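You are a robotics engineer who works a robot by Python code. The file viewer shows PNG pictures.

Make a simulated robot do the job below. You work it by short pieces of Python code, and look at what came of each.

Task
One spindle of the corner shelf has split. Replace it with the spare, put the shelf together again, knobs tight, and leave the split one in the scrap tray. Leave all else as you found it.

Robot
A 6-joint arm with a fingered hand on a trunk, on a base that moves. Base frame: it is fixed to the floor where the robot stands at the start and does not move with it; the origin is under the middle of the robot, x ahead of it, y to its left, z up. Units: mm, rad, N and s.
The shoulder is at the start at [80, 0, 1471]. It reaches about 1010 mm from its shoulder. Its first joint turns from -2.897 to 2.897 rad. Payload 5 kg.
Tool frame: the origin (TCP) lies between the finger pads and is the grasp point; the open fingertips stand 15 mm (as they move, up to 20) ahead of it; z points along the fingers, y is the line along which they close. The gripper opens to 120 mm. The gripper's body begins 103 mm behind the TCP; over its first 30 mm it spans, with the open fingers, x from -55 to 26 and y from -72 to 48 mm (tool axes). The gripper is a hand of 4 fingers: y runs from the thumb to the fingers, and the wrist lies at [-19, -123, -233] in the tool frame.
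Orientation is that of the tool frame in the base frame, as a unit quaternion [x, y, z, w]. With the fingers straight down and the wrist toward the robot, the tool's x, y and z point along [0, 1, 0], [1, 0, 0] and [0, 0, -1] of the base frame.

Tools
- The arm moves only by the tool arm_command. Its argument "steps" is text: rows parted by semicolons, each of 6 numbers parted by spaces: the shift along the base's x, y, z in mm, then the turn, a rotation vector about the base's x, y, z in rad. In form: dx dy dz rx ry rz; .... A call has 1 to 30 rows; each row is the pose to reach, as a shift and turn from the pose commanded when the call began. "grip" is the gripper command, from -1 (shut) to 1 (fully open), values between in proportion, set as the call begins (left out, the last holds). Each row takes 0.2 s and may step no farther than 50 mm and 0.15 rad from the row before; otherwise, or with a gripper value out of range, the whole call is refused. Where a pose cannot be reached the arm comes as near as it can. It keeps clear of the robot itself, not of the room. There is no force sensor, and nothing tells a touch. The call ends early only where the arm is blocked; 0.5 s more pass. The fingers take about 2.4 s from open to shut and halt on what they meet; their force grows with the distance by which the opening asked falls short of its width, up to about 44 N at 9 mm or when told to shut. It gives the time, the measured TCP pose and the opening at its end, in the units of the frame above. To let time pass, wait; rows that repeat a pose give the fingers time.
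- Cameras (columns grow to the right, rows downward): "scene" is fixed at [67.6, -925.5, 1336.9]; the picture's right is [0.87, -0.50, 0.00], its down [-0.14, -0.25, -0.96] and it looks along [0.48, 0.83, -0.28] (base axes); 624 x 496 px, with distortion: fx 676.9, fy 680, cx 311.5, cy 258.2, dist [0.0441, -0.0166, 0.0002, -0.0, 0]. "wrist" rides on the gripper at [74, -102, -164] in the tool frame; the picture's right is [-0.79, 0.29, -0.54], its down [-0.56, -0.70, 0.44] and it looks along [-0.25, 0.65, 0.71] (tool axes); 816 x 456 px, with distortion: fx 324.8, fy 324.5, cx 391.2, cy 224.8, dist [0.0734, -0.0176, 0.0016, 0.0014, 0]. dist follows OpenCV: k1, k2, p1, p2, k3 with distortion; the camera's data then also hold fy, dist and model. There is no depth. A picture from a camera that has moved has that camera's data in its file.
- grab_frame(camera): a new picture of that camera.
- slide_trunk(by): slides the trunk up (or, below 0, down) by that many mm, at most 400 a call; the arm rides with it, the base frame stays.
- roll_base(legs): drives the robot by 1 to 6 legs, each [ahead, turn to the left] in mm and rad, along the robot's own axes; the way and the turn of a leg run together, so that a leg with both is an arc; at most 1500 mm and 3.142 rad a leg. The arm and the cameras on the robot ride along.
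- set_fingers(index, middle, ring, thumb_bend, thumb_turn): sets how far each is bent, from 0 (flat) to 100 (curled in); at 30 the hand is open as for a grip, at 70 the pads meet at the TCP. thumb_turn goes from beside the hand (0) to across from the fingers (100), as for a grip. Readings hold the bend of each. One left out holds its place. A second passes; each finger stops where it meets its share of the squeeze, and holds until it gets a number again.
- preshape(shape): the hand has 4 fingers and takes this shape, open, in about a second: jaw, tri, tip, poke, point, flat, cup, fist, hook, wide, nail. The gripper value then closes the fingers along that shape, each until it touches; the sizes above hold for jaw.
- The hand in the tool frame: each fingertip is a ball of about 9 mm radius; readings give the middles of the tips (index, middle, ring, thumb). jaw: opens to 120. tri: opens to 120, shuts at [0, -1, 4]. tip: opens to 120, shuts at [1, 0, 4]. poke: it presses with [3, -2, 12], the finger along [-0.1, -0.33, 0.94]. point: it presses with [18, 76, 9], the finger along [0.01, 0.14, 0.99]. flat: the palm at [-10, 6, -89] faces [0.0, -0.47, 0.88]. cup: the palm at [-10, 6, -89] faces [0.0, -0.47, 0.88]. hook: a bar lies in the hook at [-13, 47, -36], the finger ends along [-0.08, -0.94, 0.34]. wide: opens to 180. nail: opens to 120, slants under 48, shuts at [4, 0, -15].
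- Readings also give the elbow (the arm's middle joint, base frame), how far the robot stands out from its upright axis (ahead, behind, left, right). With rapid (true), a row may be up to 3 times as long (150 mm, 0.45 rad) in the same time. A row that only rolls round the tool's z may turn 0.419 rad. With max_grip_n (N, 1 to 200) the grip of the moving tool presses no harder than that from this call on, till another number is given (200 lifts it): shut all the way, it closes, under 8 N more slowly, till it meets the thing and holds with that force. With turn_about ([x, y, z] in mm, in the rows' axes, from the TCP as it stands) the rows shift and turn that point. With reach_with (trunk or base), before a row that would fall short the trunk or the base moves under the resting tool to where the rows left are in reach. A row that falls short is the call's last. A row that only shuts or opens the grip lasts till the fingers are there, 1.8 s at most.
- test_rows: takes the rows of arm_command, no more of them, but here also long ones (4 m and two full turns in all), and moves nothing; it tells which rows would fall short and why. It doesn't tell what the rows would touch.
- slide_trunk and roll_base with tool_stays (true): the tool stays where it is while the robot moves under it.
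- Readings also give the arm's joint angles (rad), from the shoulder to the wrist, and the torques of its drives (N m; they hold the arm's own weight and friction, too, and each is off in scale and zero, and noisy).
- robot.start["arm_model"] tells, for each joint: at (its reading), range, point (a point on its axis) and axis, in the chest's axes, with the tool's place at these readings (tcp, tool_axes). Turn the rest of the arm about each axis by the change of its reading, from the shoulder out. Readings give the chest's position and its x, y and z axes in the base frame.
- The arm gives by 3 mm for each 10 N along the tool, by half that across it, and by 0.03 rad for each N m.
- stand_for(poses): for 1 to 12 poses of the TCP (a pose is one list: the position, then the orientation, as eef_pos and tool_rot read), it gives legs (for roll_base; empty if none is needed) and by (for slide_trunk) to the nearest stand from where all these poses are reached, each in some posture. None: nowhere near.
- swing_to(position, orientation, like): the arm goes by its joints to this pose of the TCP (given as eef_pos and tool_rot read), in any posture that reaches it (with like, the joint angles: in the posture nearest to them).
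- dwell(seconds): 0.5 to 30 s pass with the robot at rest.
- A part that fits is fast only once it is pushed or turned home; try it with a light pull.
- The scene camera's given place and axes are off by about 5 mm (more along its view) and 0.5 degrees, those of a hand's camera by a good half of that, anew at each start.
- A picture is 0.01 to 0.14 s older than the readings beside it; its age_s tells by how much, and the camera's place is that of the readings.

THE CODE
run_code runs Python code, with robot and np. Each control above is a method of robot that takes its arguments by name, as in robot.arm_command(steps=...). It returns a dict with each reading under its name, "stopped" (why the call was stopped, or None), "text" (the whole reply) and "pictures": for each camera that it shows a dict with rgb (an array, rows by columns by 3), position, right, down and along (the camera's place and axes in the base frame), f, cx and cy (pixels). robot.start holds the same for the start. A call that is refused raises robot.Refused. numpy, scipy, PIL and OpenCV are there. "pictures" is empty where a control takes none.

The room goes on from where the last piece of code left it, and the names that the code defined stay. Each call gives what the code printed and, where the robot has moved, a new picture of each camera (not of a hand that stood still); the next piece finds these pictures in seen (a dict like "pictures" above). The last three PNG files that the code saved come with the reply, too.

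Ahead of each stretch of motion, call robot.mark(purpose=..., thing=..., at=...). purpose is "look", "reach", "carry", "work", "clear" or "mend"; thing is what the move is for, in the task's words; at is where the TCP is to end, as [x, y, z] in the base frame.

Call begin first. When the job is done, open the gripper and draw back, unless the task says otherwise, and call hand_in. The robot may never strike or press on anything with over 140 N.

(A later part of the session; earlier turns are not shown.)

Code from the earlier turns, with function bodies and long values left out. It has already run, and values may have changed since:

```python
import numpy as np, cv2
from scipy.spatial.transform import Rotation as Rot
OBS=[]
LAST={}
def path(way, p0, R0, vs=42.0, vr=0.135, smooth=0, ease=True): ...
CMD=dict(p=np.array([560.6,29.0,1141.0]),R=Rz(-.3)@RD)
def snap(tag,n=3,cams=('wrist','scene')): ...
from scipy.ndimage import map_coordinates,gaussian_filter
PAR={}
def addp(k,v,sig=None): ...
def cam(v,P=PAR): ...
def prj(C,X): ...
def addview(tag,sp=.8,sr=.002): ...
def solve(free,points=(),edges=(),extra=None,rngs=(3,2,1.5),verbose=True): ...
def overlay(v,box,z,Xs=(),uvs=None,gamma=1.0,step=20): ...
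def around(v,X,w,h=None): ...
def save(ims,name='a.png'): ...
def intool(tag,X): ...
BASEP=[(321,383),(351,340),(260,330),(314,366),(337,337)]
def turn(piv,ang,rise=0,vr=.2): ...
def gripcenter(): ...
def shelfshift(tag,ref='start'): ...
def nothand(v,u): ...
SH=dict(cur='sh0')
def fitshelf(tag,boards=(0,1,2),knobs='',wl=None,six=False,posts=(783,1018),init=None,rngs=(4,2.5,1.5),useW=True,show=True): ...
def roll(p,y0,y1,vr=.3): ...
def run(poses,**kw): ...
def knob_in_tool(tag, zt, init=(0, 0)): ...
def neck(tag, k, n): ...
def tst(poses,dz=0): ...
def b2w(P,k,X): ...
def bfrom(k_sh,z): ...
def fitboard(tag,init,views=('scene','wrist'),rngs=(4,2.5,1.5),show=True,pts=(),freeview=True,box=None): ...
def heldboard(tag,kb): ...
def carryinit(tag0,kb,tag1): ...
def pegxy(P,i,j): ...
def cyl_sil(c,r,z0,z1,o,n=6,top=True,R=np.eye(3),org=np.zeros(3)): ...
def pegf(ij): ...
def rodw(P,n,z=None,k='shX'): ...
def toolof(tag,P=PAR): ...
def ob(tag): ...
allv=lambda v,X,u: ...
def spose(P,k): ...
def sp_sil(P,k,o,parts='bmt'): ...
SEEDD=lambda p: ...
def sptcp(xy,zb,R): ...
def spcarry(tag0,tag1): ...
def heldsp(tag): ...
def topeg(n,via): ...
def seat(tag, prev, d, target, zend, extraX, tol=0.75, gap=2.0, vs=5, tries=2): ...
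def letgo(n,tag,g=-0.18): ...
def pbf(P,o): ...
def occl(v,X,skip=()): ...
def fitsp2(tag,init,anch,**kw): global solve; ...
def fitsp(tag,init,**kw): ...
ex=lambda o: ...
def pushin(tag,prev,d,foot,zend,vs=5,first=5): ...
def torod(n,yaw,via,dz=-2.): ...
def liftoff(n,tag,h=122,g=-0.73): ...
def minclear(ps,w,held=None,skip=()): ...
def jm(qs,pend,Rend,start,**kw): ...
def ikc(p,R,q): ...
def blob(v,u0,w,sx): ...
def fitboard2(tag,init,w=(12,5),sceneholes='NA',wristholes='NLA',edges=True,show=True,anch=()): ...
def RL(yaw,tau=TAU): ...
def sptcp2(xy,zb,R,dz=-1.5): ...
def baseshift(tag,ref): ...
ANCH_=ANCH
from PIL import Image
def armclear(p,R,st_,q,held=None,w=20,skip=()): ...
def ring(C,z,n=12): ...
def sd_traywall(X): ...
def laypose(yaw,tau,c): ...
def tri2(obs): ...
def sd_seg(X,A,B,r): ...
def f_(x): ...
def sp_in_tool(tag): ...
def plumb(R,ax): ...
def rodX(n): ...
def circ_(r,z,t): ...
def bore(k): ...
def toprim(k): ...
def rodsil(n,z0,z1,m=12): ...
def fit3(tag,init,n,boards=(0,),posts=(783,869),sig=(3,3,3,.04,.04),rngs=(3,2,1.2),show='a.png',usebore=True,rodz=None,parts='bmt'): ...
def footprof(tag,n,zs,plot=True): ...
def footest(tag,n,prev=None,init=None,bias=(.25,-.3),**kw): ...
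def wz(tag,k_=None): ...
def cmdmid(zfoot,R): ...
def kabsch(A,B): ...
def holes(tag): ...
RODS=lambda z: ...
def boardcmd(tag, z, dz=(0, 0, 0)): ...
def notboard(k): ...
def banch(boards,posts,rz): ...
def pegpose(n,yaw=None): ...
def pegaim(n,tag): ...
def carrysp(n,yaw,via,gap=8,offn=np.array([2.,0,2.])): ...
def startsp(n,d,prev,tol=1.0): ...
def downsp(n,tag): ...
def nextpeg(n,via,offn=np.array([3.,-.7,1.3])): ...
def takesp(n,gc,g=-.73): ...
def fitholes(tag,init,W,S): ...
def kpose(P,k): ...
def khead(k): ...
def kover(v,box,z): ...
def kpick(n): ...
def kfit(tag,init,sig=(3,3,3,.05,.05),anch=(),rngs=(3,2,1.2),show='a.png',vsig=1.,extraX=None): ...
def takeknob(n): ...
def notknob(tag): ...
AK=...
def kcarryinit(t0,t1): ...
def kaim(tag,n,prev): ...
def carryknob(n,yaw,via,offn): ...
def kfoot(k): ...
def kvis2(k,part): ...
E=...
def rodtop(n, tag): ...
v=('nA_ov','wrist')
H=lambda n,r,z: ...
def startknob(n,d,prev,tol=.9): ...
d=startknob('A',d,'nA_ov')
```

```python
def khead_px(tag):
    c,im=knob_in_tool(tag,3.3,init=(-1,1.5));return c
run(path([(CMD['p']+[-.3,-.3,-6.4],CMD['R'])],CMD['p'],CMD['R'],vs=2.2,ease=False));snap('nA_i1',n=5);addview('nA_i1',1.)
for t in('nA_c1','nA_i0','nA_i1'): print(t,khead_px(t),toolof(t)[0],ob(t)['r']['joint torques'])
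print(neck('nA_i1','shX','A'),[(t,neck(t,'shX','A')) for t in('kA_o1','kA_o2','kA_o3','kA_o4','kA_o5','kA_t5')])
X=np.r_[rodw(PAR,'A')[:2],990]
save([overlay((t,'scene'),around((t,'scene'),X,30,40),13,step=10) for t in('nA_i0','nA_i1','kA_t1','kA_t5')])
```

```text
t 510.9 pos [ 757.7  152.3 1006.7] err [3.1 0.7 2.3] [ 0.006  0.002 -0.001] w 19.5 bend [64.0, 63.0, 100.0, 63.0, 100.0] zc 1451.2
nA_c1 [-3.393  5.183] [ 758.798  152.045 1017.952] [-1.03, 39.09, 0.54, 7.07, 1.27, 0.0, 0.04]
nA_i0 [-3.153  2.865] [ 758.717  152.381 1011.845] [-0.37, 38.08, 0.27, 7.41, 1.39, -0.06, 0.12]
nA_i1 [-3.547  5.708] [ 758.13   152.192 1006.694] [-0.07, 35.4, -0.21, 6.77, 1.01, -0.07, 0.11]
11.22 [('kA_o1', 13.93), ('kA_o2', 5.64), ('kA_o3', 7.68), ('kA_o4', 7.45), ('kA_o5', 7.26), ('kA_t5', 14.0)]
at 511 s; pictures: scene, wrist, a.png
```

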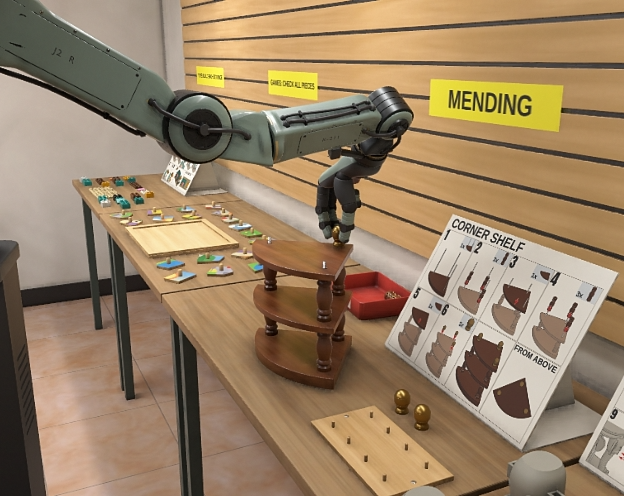

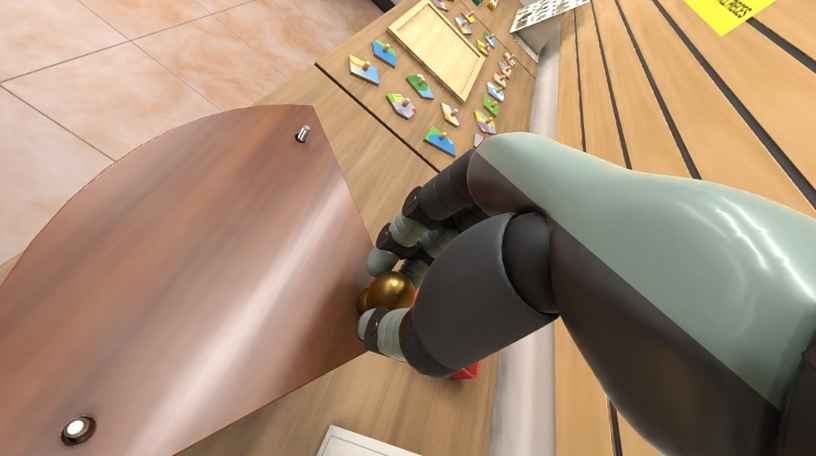

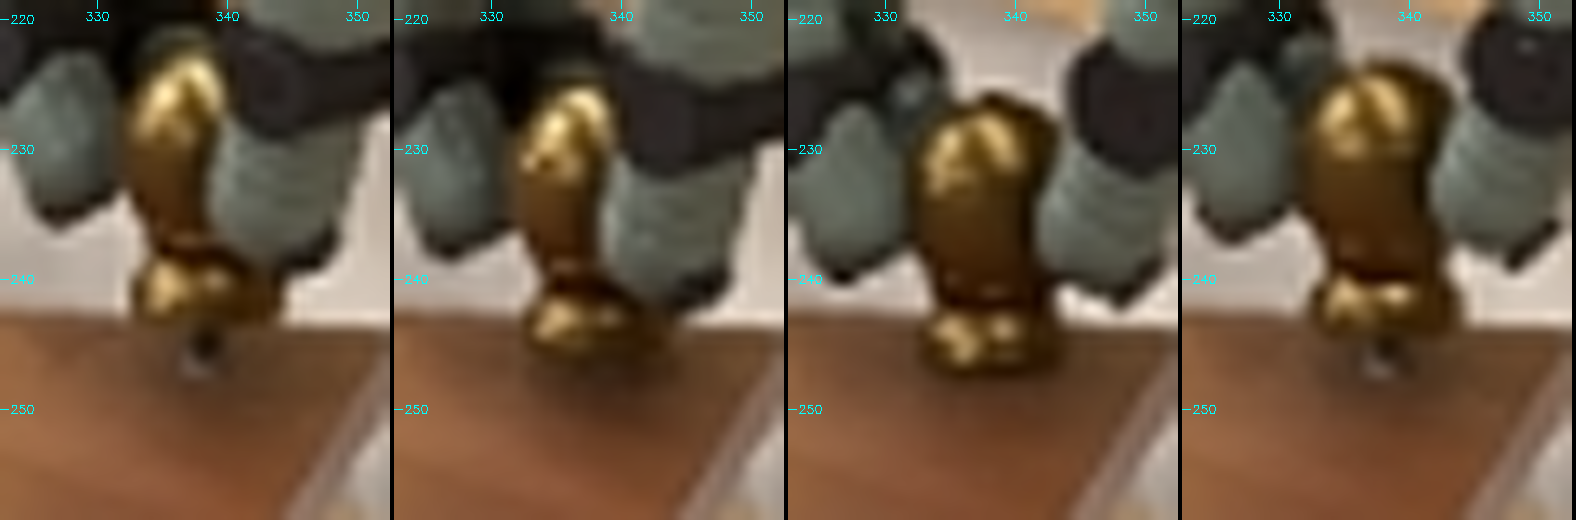

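```python
def cw(y1,drop=.55,pivt=(-.6,1.2),vr=.145):
    piv=CMD['p']+CMD['R']@np.r_[pivt,0];r=run(turn(piv,y1-CMD['yaw'],-drop,vr),quiet=True);CMD['yaw']=y1;return r
def tq7(n=6): return np.round(np.mean([robot.grab_frame(camera='scene')['joint torques'] for i in range(n)],0),2)
def kshow(n,tags,name='a.png'):
    X=np.r_[rodw(PAR,n)[:2],992];save([overlay((t,'scene'),around((t,'scene'),X,30,40),11,step=10) for t in tags],name)
print(tst(turn(CMD['p'],-1.8-1.55,0,.145)))
cw(-1.78,pivt=(-1.2,1.2));snap('nA_t1',n=4);print(LAST['fingertips'],tq7(),toolof('nA_t1')[0],shelfshift('nA_t1','nA_i1'))
kshow('A',['nA_i1','nA_t1','kA_o1','kA_o5'])
```

```text
every row is in reach
Traceback (most recent call last):
  File "code174", line 7, in <module>
    cw(-1.78,pivt=(-1.2,1.2));snap('nA_t1',n=4);print(LAST['fingertips'],tq7(),toolof('nA_t1')[0],shelfshift('nA_t1','nA_i1'))
                                                                         ~~~^^
  File "code174", line 3, in tq7
    def tq7(n=6): return np.round(np.mean([robot.grab_frame(camera='scene')['joint torques'] for i in range(n)],0),2)
                                           ~~~~~~~~~~~~~~~~~~~~~~~~~~~~~~~~^^^^^^^^^^^^^^^^^
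KeyError: 'joint torques'
at 516 s; pictures: scene, wrist
```

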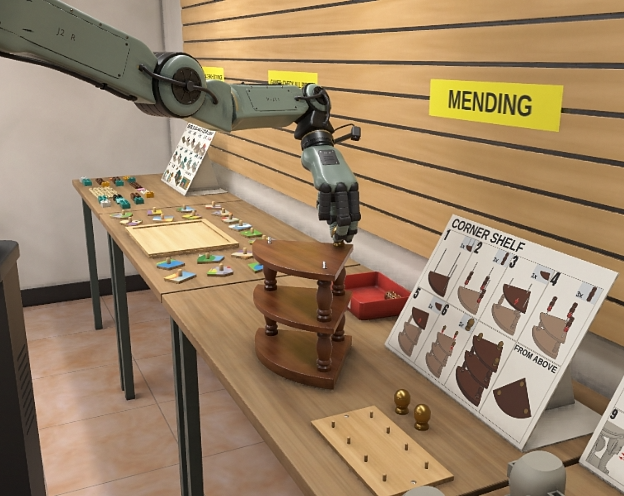

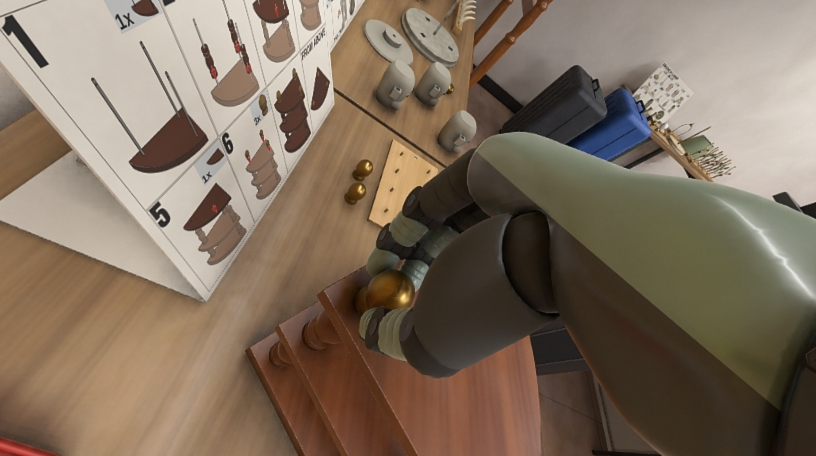

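```python
print(LAST['fingertips'],LAST['joint torques'],toolof('nA_t1')[0],shelfshift('nA_t1','nA_i1'),BASEP)
kshow('A',['nA_i1','nA_t1','kA_o1','kA_o5'])
```

```text
[[12.0, 17.7, 5.1], [-10.3, 19.0, 3.1], [-32.3, -5.0, -76.7], [0.3, -20.5, 3.1]] [0.15, 38.15, 0.47, 7.34, -0.5, -1.07, -0.22] [ 759.899  154.012 1004.642] [[-0.0, 0.0], [-0.0, -0.0], [-0.2, -0.1], [-0.1, -0.0], [-0.0, -0.0]] [(321, 383), (351, 340), (260, 330), (314, 366), (337, 337)]
at 516 s; pictures: a.png
```

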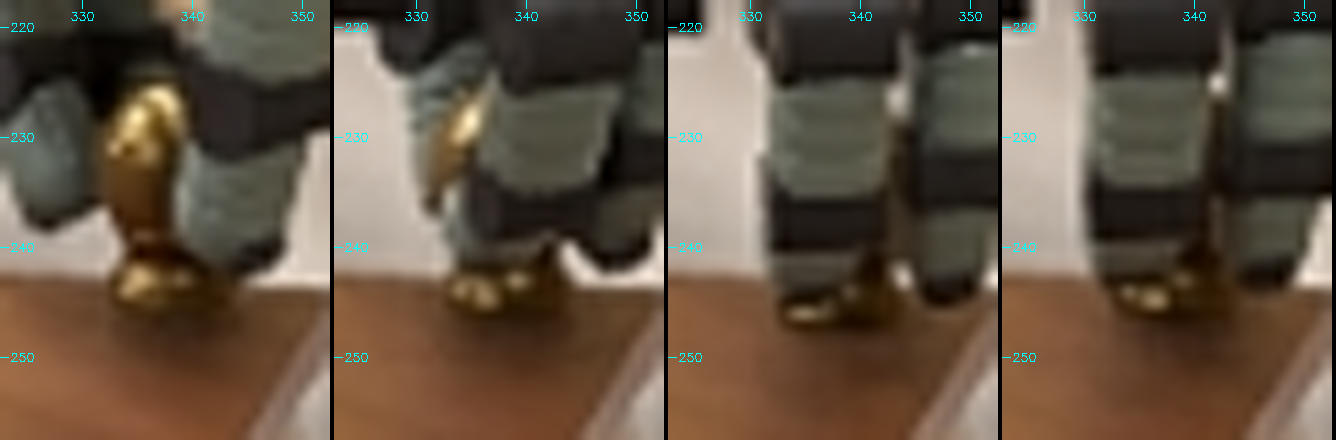

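```python
def rewind(y0,dz=0.,pivt=(-.4,1.2),vr=.28):
    piv=CMD['p']+CMD['R']@np.r_[pivt,0]
    ps=[(CMD['p'].copy(),CMD['R'])]*2+turn(piv,y0-CMD['yaw'],dz,vr)
    n=len(ps)-2;p0=CMD['p'].copy();pe=ps[-1][0];y=CMD['yaw']
    # rows that only roll may be long: keep the TCP still and shift it in the first, slower row
    ps=[(p0,CMD['R']),(pe,CMD['R'])]+roll(pe,y,y0,.3)
    run(ps,grip=-.25,quiet=True);CMD['yaw']=y0
def kon(tag,n,z0=1003,show=None):
    k_=kfit(tag,np.r_[rodw(PAR,n)[:2]+[.2,-.1],z0,0,0],sig=(.25,.25,3,.003,.003),anch=AK,show=show);return PAR[k_][2],intool(tag,PAR[k_][:3])
rewind(1.62);snap('nA_o2',n=4);print(kon('nA_o2','A',1003.5,'b.png'));kshow('A',['nA_i1','nA_o2','kA_t1','kN_rel'])
```

```text
nA_o2 knob [ 759.72   152.764 1003.81    -0.       0.   ] bottom [759.709 152.76  980.11 ] in tool [-0.541  0.481  0.371] [6, 6, 18, 18, 0, 52] tool-cmd [2.923 0.877 0.287]
(np.float64(1003.8100115821082), array([-0.541,  0.481,  0.371]))
at 521 s; pictures: scene, wrist, b.png, a.png
```

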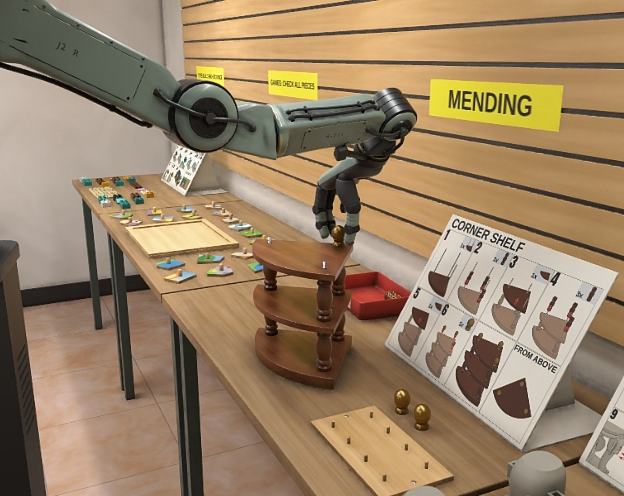

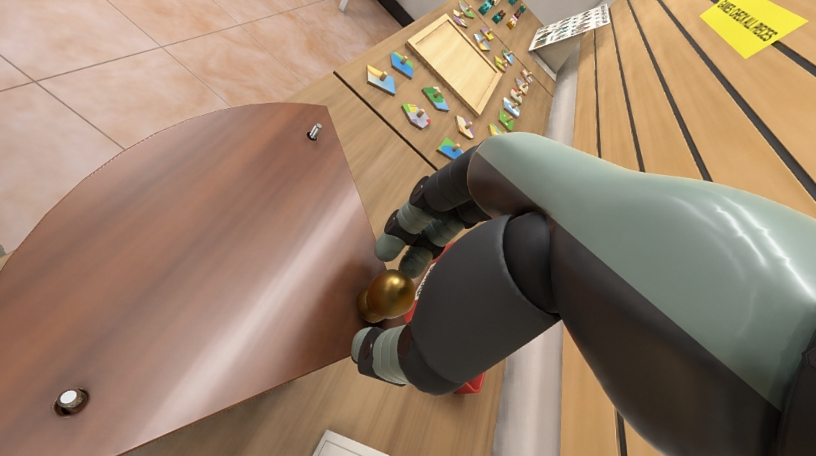

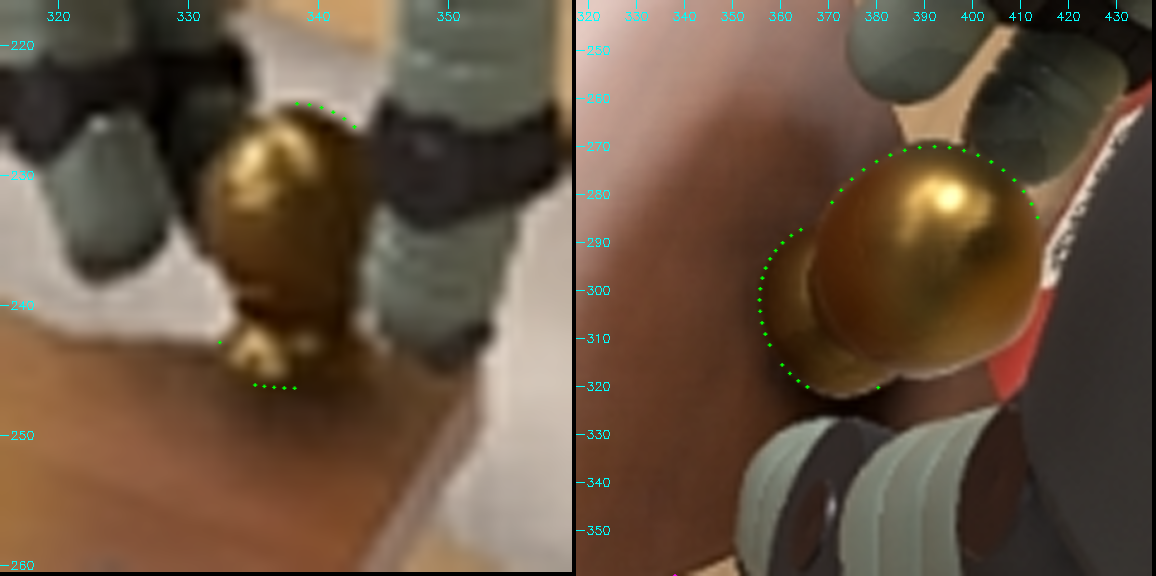

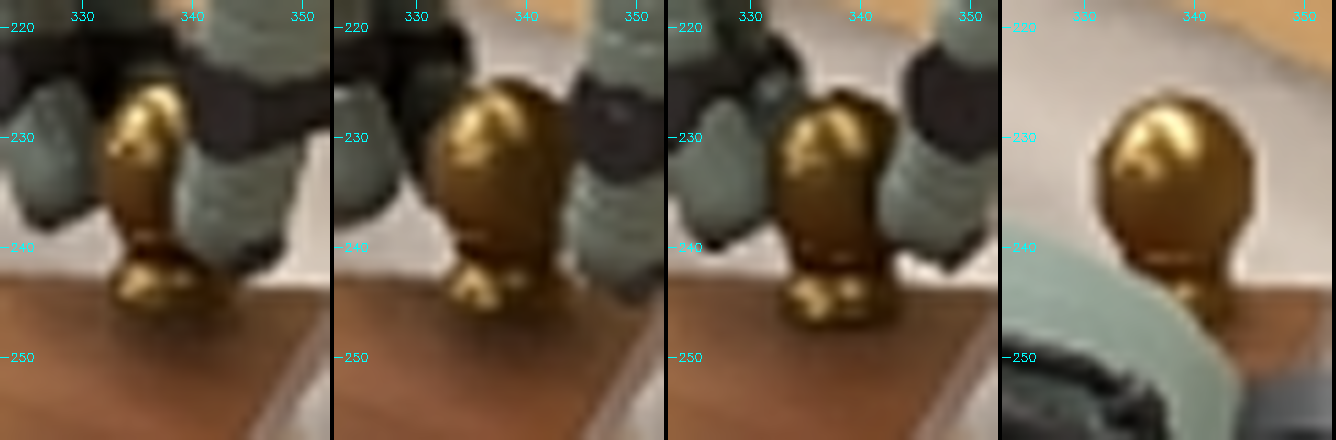

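```python
def ktop(tag,n):
    C=cam((tag,'scene'));c=rodw(PAR,n)[:2];d=c-C[0][:2];d/=np.linalg.norm(d);e=np.array([d[1],-d[0]]);zs=np.arange(1012,1026,.1);im=ob(tag)['scene']['rgb'].astype(float)[...,2];pr=0
    for s in KCOL[n]:
        U=prj(C,np.c_[np.tile(c+s*e,(len(zs),1)),zs]);pr=pr+map_coordinates(im,[U[:,1],U[:,0]],order=3)
    g=np.gradient(pr);j=g.argmax();w=np.maximum(g-.5*g[j],0)*(np.abs(zs-zs[j])<3);return round(float((w*zs).sum()/w.sum()),2)
KCOL=dict(A=(0,1.5,3),N=(-1.5,0,1.5),L=(-1.5,0,1.5))
print([(t,ktop(t,'A')) for t in('kN_rel','kA_t1','kA_t2','kA_t3','kA_t4','nA_o2')])
def shmove(tag,ref): return np.abs(np.array(shelfshift(tag,ref))).max()
def regrip(tag,n,g=-.69,zt=3.2):
    k_='kn_'+tag;m=intool(tag,PAR[k_][:3])-[-.5,1.2,zt];m=np.where(np.abs(m)>[.9,1.5,.9],m*.85,0)
    p=CMD['p']+CMD['R']@m;run([(p,CMD['R'])]*(4 if m.any() else 1),grip=g,quiet=True);return m
def fullstroke(n,i,y0,y1,last=False):
    to='n%s_o%d'%(n,i);m=regrip(to,n);g0=gripcenter();cw(y1);tt='n%s_t%d'%(n,i);snap(tt,n=2);sm=shmove(tt,to)
    print(i,'shift',m,'grip',g0,gripcenter(),'tq7',LAST['joint torques'][-1],'shelf',sm);assert sm<1
    rewind(y0);t2='n%s_o%d'%(n,i+1);snap(t2,n=4);kon(t2,n,PAR['kn_'+to][2]-.5);print('   top',ktop(t2,n))
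for i in(2,3,4): fullstroke('A',i,1.62,-1.78)
kshow('A',['nA_o2','nA_o3','nA_o4','nA_o5'])
```

```text
[('kN_rel', 1017.03), ('kA_t1', 1018.38), ('kA_t2', 1018.61), ('kA_t3', 1019.08), ('kA_t4', 1020.26), ('nA_o2', 1020.38)]
2 shift [ 0.     0.    -2.404] grip [ 0.429  1.52  20.829] [ 0.769  1.15  20.472] tq7 0.17 shelf 0.1
nA_o3 knob [ 759.704  152.638 1004.612   -0.       0.   ] bottom [759.696 152.633 980.912] in tool [0.432 0.235 2.155] [4, 13, 22, 17, 0, 53] tool-cmd [3.477 1.065 1.017]
   top 1019.17
3 shift [ 0.792  0.    -0.888] grip [-1.523  0.807 20.769] [-0.534  0.775 20.384] tq7 -0.07 shelf 0.1
nA_o4 knob [ 759.778  152.776 1002.484   -0.       0.001] bottom [759.762 152.771 978.784] in tool [-0.559  0.624  3.982] [6, 12, 21, 19, 0, 52] tool-cmd [2.968 0.843 0.379]
   top 1018.71
4 shift [0. 0. 0.] grip [-0.807  0.731 20.66 ] [-0.022  0.633 21.037] tq7 0.01 shelf 0.1
nA_o5 knob [ 759.704  152.917 1001.461    0.       0.001] bottom [759.682 152.919 977.761] in tool [0.324 0.732 3.618] [7, 16, 22, 17, 0, 54] tool-cmd [ 3.388  0.956 -0.457]
   top 1018.6
at 556 s; pictures: scene, wrist, a.png
```

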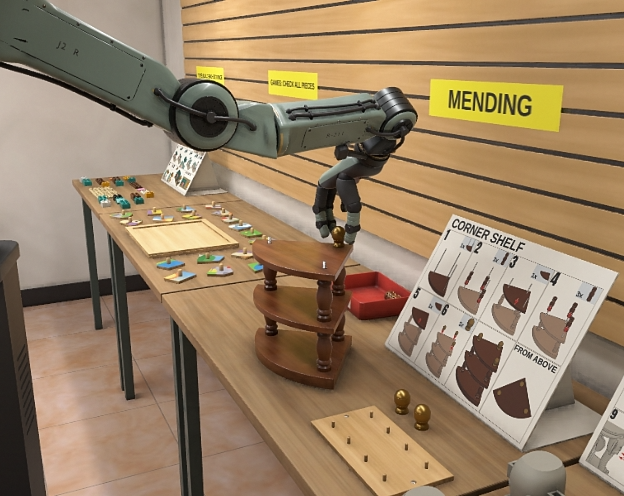

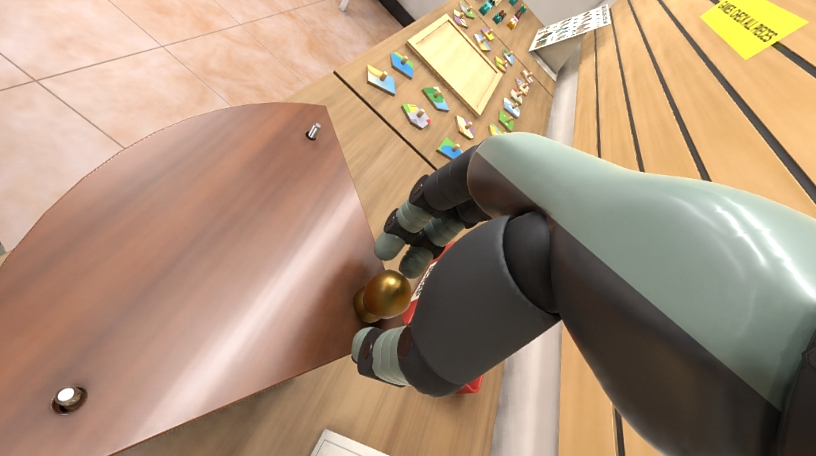

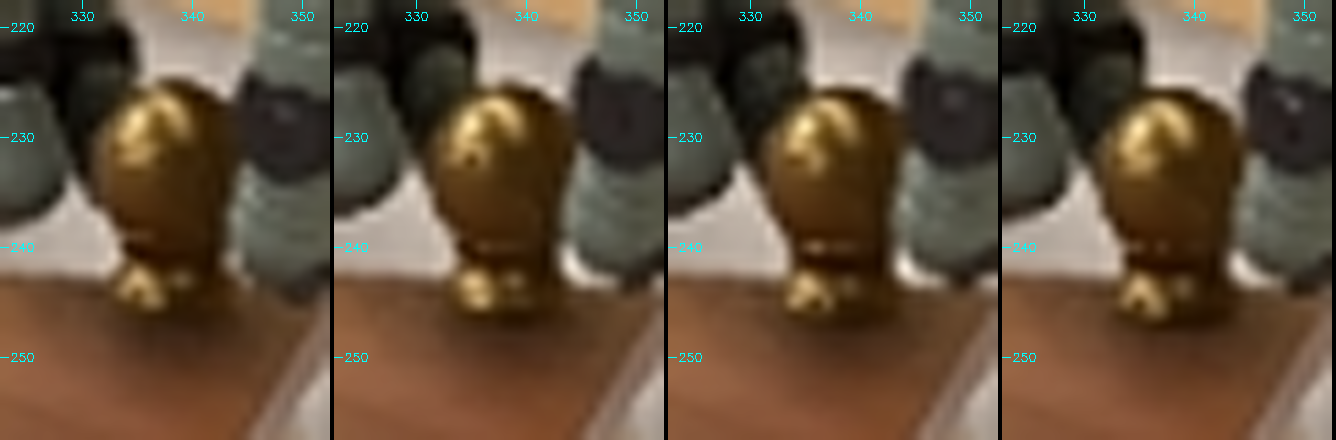

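```python
def substeps(n,i,steps,g=-.69,lim=.6,grip=True):
    to='n%s_o%d'%(n,i)
    if grip: m=regrip(to,n,g);print('shift',m,'grip',gripcenter(),LAST['joint torques'])
    for j,s in enumerate(steps):
        cw(CMD['yaw']-s,drop=s/6.28);tt='n%s_t%d_%d'%(n,i,len(OBS));snap(tt,n=2);ss=np.array(shelfshift(tt,to));p,R=toolof(tt)
        print('yaw %.2f'%CMD['yaw'],'yawerr %.3f'%Rot.from_matrix(R@CMD['R'].T).as_rotvec()[2],'tips',np.array(LAST['fingertips'])[[0,1,3],:2].tolist(),'tq',LAST['joint torques'][4:],'shelf',ss[[0,2,3]].tolist())
        if np.abs(ss).max()>lim: print('shelf moves');return tt,True
    return tt,False
tt,mv=substeps('A',5,[2.3,.55,.55])
```

```text
shift [0. 0. 0.] grip [ 0.8    0.93  20.645] [-0.49, 39.41, 0.05, 8.13, 1.65, -0.22, 0.06]
yaw -0.68 yawerr -0.003 tips [[12.0, 17.2], [-12.2, 20.0], [0.1, -21.1]] tq [-0.55, 0.82, -0.14] shelf [[-0.0, 0.1], [-0.1, -0.1], [-0.1, -0.0]]
yaw -1.23 yawerr -0.000 tips [[12.0, 17.2], [-12.2, 20.0], [0.5, -21.8]] tq [-0.85, 0.38, -0.04] shelf [[-0.0, 0.1], [-0.2, -0.1], [-0.1, -0.0]]
yaw -1.78 yawerr -0.002 tips [[12.0, 17.2], [-10.0, 18.8], [-1.9, -21.7]] tq [-0.77, -0.3, -0.1] shelf [[0.0, 0.0], [-0.1, -0.1], [-0.1, -0.0]]
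at 565 s; pictures: scene, wrist
```

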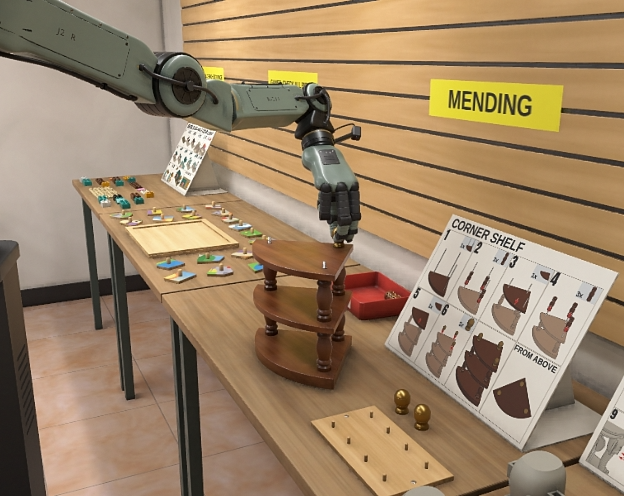

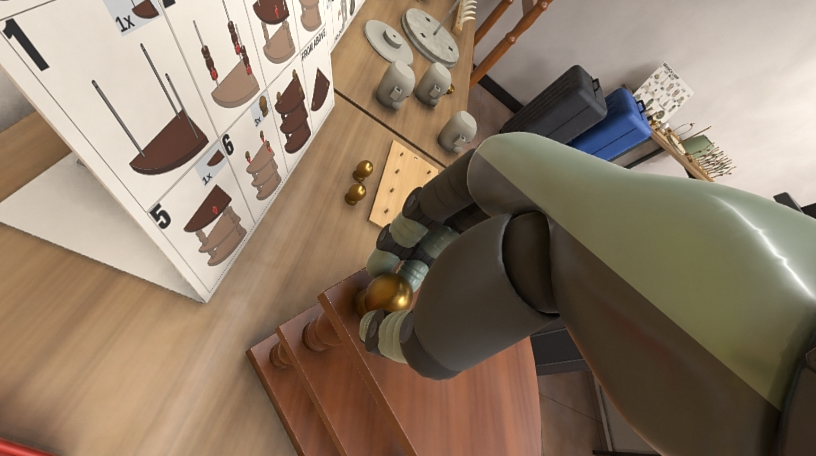

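```python
rewind(1.62);snap('nA_o6',n=4);kon('nA_o6','A',1001.5);print('top',ktop('nA_o6','A'))
tt,mv=substeps('A',6,[.55,.55,.55,.55],g=-.72)
```

```text
nA_o6 knob [ 759.76   152.899 1000.801    0.       0.001] bottom [759.747 152.904 977.101] in tool [0.28  1.903 3.968] [7, 17, 21, 18, 0, 53] tool-cmd [ 3.052 -0.222 -0.233]
top 1017.83
shift [0. 0. 0.] grip [ 0.05   0.979 20.68 ] [0.15, 40.16, -0.6, 7.14, 1.51, 0.03, 0.01]
yaw 1.07 yawerr -0.001 tips [[11.8, 17.3], [-11.4, 18.2], [0.1, -21.0]] tq [1.91, 1.9, 0.0] shelf [[0.1, 0.0], [0.0, 0.0], [0.0, 0.0]]
yaw 0.52 yawerr -0.006 tips [[11.8, 17.3], [-13.0, 17.8], [-0.8, -21.1]] tq [0.7, 2.21, -0.16] shelf [[0.1, 0.0], [0.0, -0.0], [-0.0, 0.0]]
yaw -0.03 yawerr -0.003 tips [[11.0, 16.8], [-10.9, 18.4], [-1.0, -20.5]] tq [0.05, 2.55, 0.12] shelf [[0.0, 0.0], [0.0, -0.0], [-0.0, -0.0]]
yaw -0.58 yawerr -0.004 tips [[11.0, 16.8], [-10.9, 18.4], [-1.4, -21.4]] tq [-0.61, 2.18, 0.06] shelf [[0.1, 0.0], [-0.0, -0.0], [0.0, 0.0]]
at 577 s; pictures: scene, wrist
```

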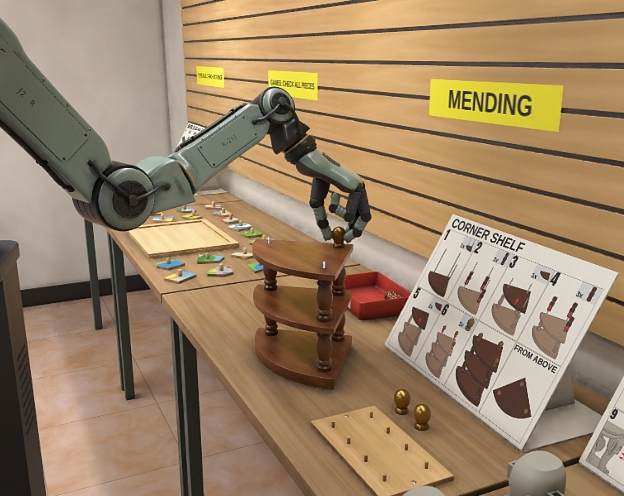

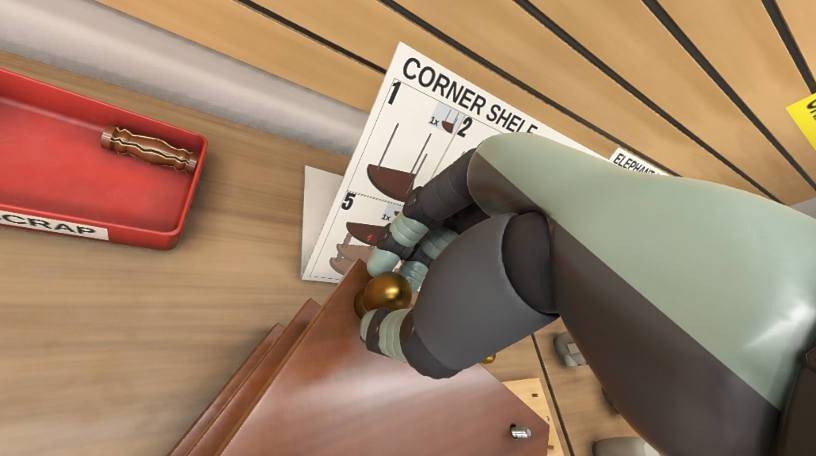

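```python
print('top',[ktop(o['tag'],'A') for o in OBS[-4:]])
tt,mv=substeps('A',6,[.6,.6],grip=False)
print('top',[ktop(o['tag'],'A') for o in OBS[-2:]])
kshow('A',[o['tag'] for o in OBS[-5:-1]]+['kN_rel'])
```

```text
top [1016.78, 1018.26, 1017.67, 1017.24]
yaw -1.18 yawerr 0.002 tips [[11.0, 16.8], [-11.3, 19.3], [-1.2, -20.3]] tq [-1.08, 1.98, 0.28] shelf [[0.0, 0.1], [-0.1, -0.1], [-0.0, 0.0]]
yaw -1.78 yawerr 0.002 tips [[11.0, 16.8], [-12.6, 19.5], [1.5, -19.9]] tq [-0.42, -0.73, 0.07] shelf [[0.0, 0.0], [-0.1, -0.1], [-0.0, -0.0]]
top [1017.0, 1014.16]
at 580 s; pictures: scene, wrist, a.png
```

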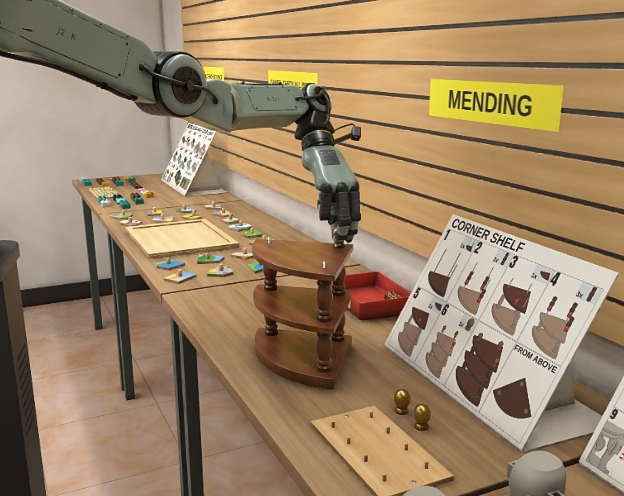

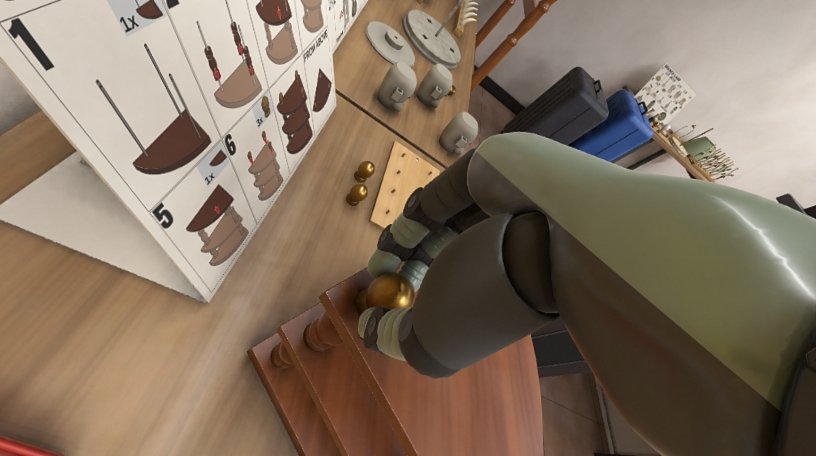

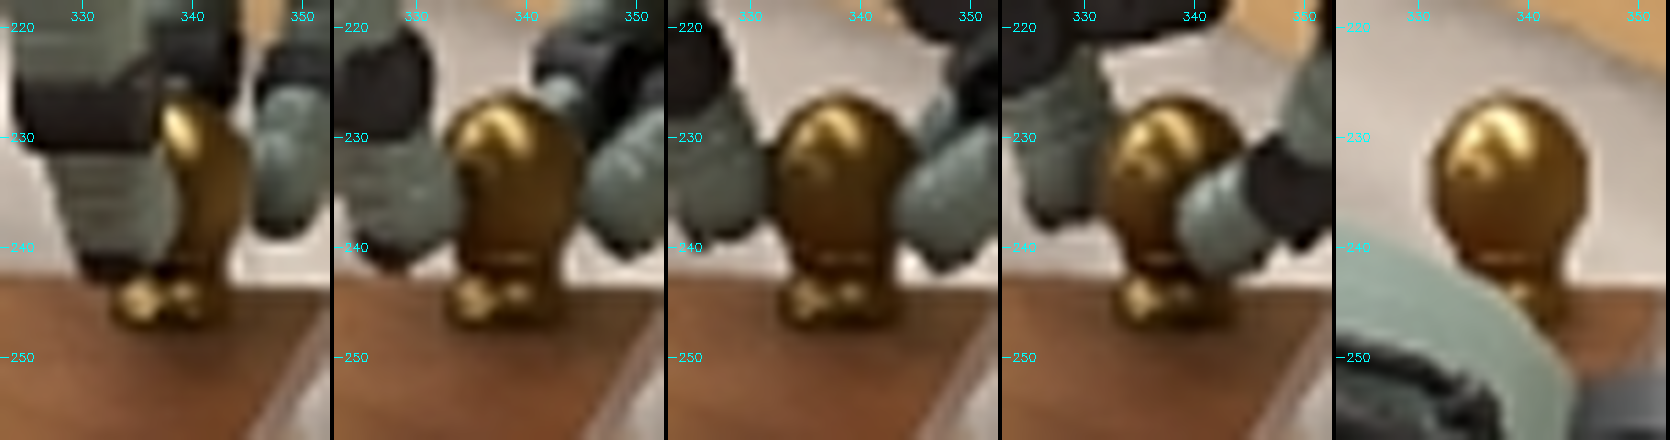

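```python
tags=[o['tag'] for o in OBS[-7:]];print(tags)
ims=[overlay((t,'wrist'),(348,262,422,326),5,step=0,gamma=.6) for t in tags+['nA_o5']]
Image.fromarray(np.vstack([np.hstack(ims[:4]),np.hstack(ims[4:])])).save('a.png')
print([(o['tag'],o['r']['joint torques'][-1]) for o in OBS if o['tag'].startswith(('nA','kA'))])
```

```text
['nA_o6', 'nA_t6_175', 'nA_t6_176', 'nA_t6_177', 'nA_t6_178', 'nA_t6_179', 'nA_t6_180']
[('kA_o1', -0.1), ('kA_t1', -0.11), ('kA_o2', -0.15), ('kA_t2', -0.01), ('kA_o3', -0.07), ('kA_t3', -0.01), ('kA_o4', -0.07), ('kA_t4', -0.09), ('kA_o5', -0.01), ('kA_t5', -0.06), ('kA_down', 0.01), ('kA_rel', -0.09), ('nA_o', -0.06), ('nA_b', -0.1), ('nA_g', 0.05), ('nA_ov', 0.09), ('nA_c0', -0.01), ('nA_c1', 0.04), ('nA_i0', 0.12), ('nA_i1', 0.11), ('nA_t1', -0.22), ('nA_o2', -0.01), ('nA_t2', 0.17), ('nA_o3', 0.06), ('nA_t3', -0.07), ('nA_o4', 0.04), ('nA_t4', 0.01), ('nA_o5', 0.2), ('nA_t5_171', -0.14), ('nA_t5_172', -0.04), ('nA_t5_173', -0.1), ('nA_o6', -0.07), ('nA_t6_175', 0.0), ('nA_t6_176', -0.16), ('nA_t6_177', 0.12), ('nA_t6_178', 0.06), ('nA_t6_179', 0.28), ('nA_t6_180', 0.07)]
at 580 s; pictures: a.png
```

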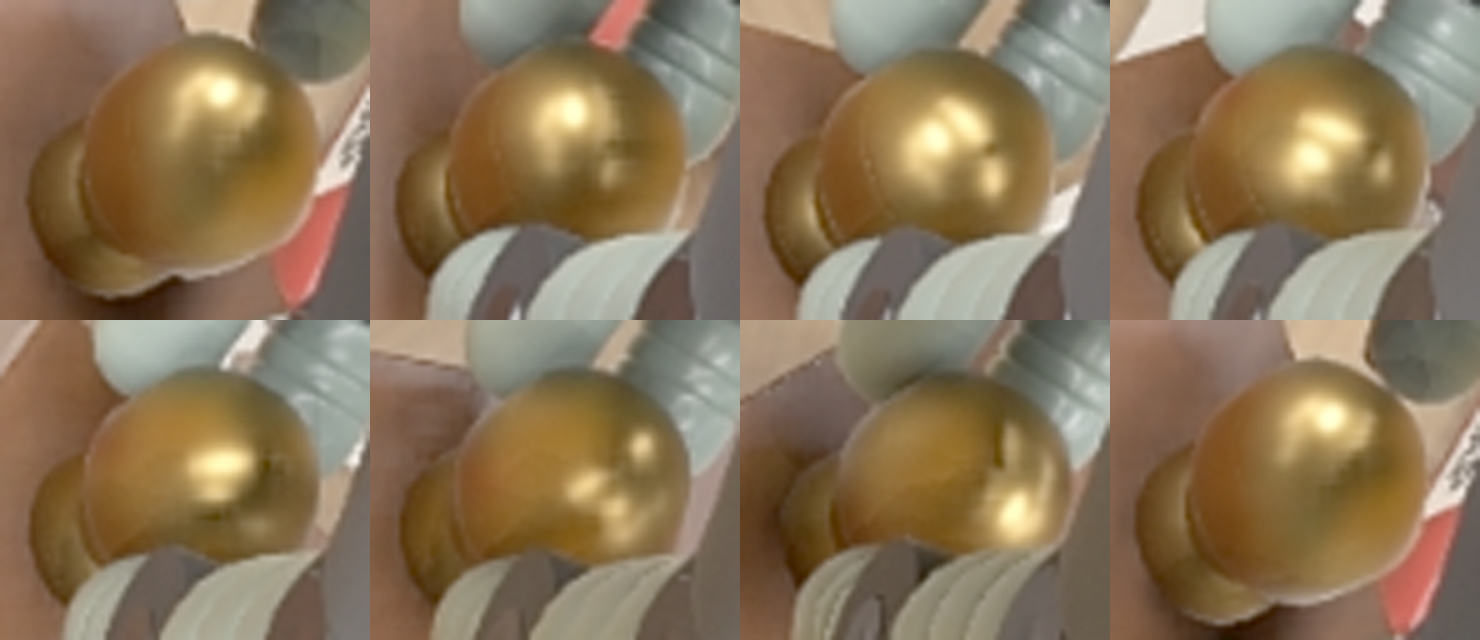

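```python
rewind(0.6);snap('nA_o7',n=4);kon('nA_o7','A',1001.,show='b.png');print('top',ktop('nA_o7','A'))
tt,mv=substeps('A',7,[.28,.28,.28,.28],g=-.77,lim=.5)
print('top',[ktop(o['tag'],'A') for o in OBS[-4:]])
```

```text
nA_o7 knob [ 759.754  152.867 1000.458   -0.001    0.   ] bottom [759.749 152.853 976.758] in tool [0.299 0.565 3.712] [1, 21, 22, 23, 0, 26] tool-cmd [ 2.846  0.24  -0.287]
top 1017.97
shift [0. 0. 0.] grip [-0.317  0.801 20.21 ] [0.21, 35.02, -0.05, 8.51, 0.94, 2.41, -0.05]
yaw 0.32 yawerr -0.000 tips [[12.1, 16.3], [-11.8, 18.0], [-1.9, -19.8]] tq [0.18, 3.29, 0.02] shelf [[0.0, -0.0], [0.0, -0.0], [0.0, -0.0]]
yaw 0.04 yawerr 0.002 tips [[12.1, 16.3], [-11.8, 18.0], [-1.9, -19.8]] tq [-0.15, 2.9, 0.28] shelf [[0.1, -0.0], [0.0, -0.0], [-0.0, -0.0]]
yaw -0.24 yawerr 0.007 tips [[11.8, 14.9], [-12.3, 19.1], [-1.9, -19.8]] tq [-1.11, 2.58, 0.23] shelf [[0.0, -0.0], [-0.0, -0.0], [-0.0, -0.0]]
yaw -0.52 yawerr 0.006 tips [[10.8, 15.2], [-10.8, 18.7], [-0.5, -20.0]] tq [-1.68, 1.3, 0.01] shelf [[0.0, -0.0], [-0.0, -0.1], [-0.0, -0.0]]
top [1017.76, 1016.79, 1016.86, 1016.82]
at 590 s; pictures: scene, wrist, b.png
```

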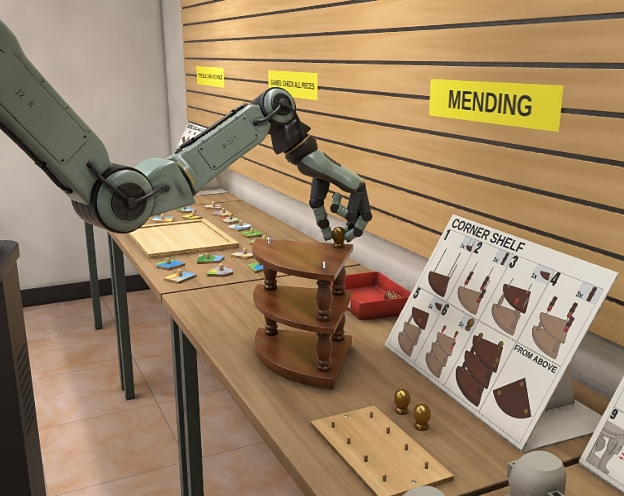

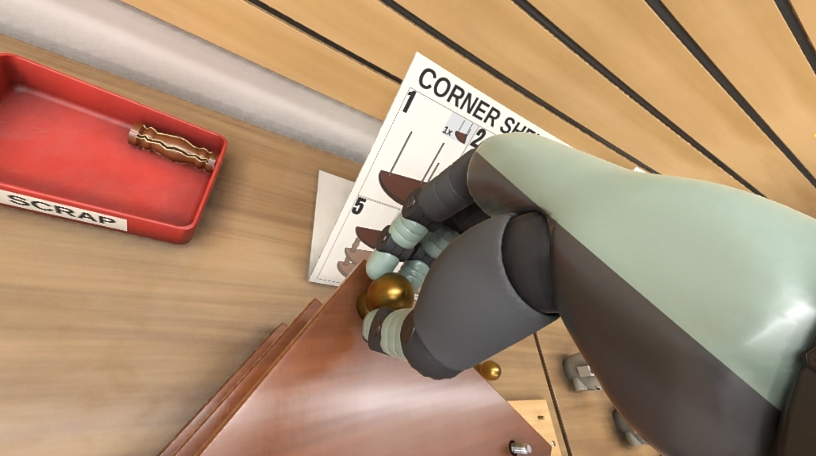

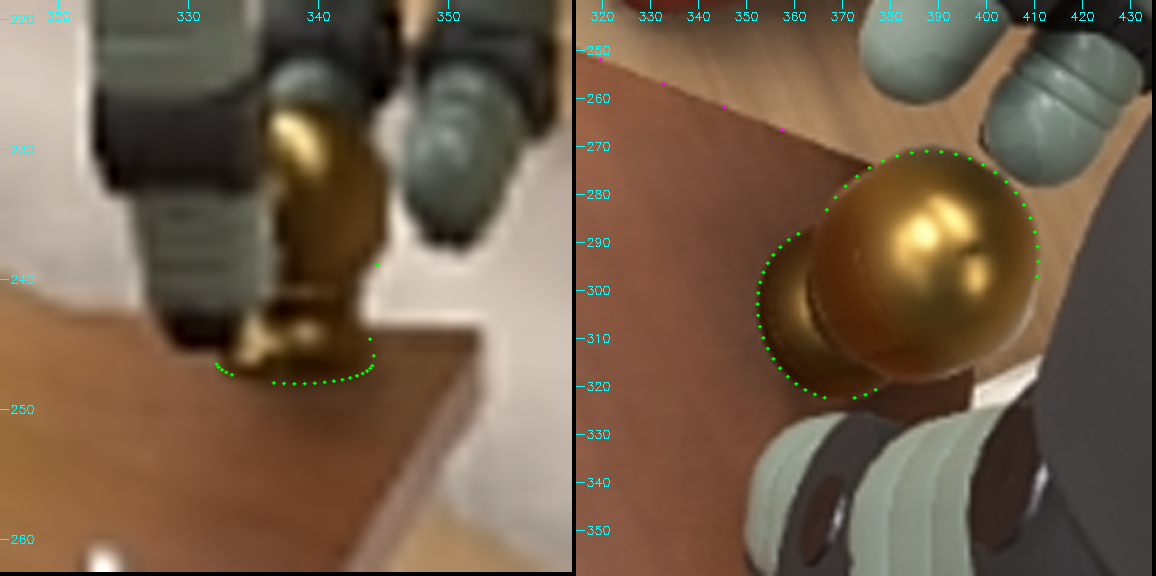

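```python
tt,mv=substeps('A',7,[.5],grip=False,lim=.5)
snap('nA_end',n=8);print('top',ktop('nA_end','A'),[ktop(o['tag'],'A') for o in OBS[-5:]])
kshow('A',[o['tag'] for o in OBS[-5:-2]]+['nA_end','kN_rel'])
```

```text
yaw -1.02 yawerr -0.003 tips [[11.1, 10.4], [-10.7, 12.5], [5.8, -4.9]] tq [-0.43, -1.29, -0.2] shelf [[-3.4, -0.3], [-0.9, 0.2], [-1.6, 0.1]]
shelf moves
top 1012.48 [1016.79, 1016.86, 1016.82, 1012.48, 1012.48]
at 591 s; pictures: scene, wrist, a.png
```

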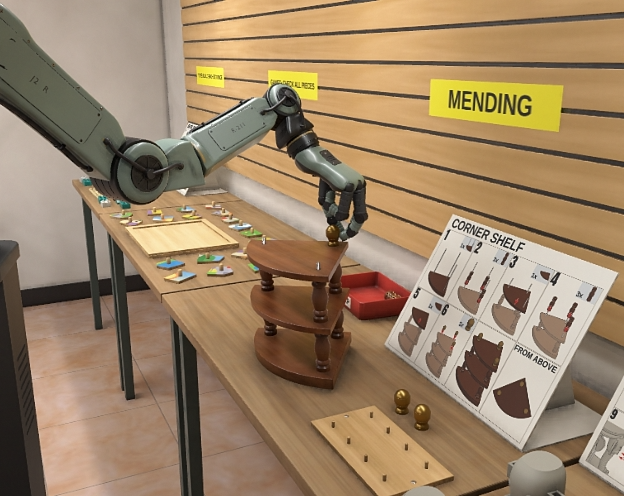

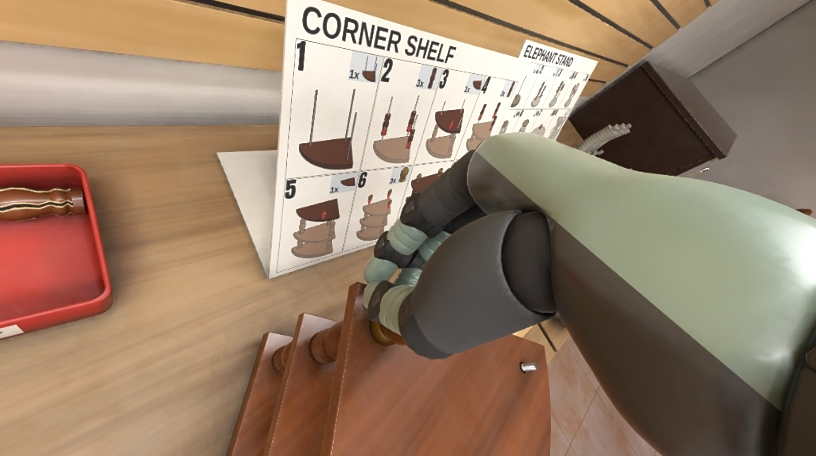

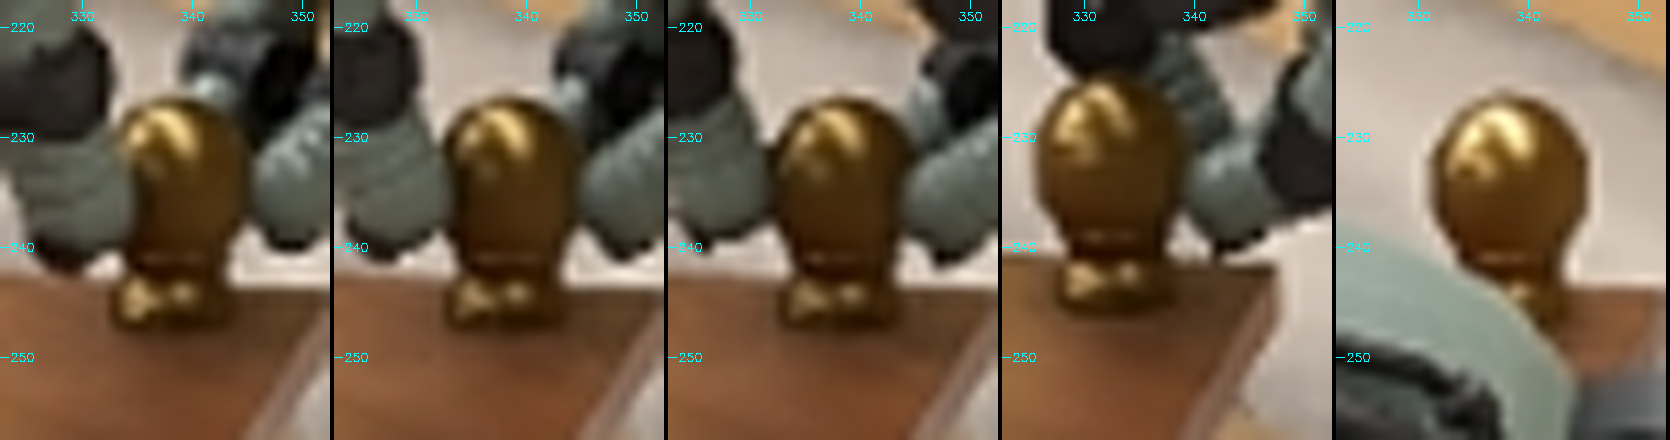

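```python
robot.mark(purpose='mend',thing='corner shelf',at=CMD['p'].round().tolist())
run([(CMD['p'],CMD['R'])],grip=-.25);snap('nA_rel',n=5);print(LAST['fingertips'],shelfshift('nA_rel','nA_o7'))
SH['cur']='shX'
ksh=fitshelf('nA_rel',knobs='A',six=False,posts=(783,990),init=PAR['shX'][:3],rngs=(6,4,2.5,1.5));print(PAR['shX'])
```

```text
t 592.6 pos [ 760.2  155.1 1004.7] err [2.4 1.5 0.5] [-0.003 -0.005 -0.002] w 44.4 bend [55.0, 55.0, 95.0, 55.0, 100.0] zc 1451.2
[[11.3, 31.2, 4.7], [-11.0, 32.0, 4.7], [-32.7, -8.4, -65.3], [-0.1, -33.5, 4.8]] [[-0.1, 0.0], [-0.0, -0.0], [-0.3, -0.1], [-0.2, -0.0], [-0.0, -0.0]]
sh_nA_rel [793.729 153.459   3.179] +- [0.151 0.29  0.002]
v_nA_rel [ 0.755 -0.546  0.65   0.    -0.001  0.001] +- [0.194 0.323 0.294 0.001 0.001 0.002]
edge [(286, 0.14), (22, 0.18), (48, 0.38), (28, 0.26)]
{'A': [759.4, 152.2], 'N': [663.9, 49.3], 'L': [656.5, 247.6]}
[794.011 154.089   3.178]
at 593 s; pictures: scene, wrist, a.png
```

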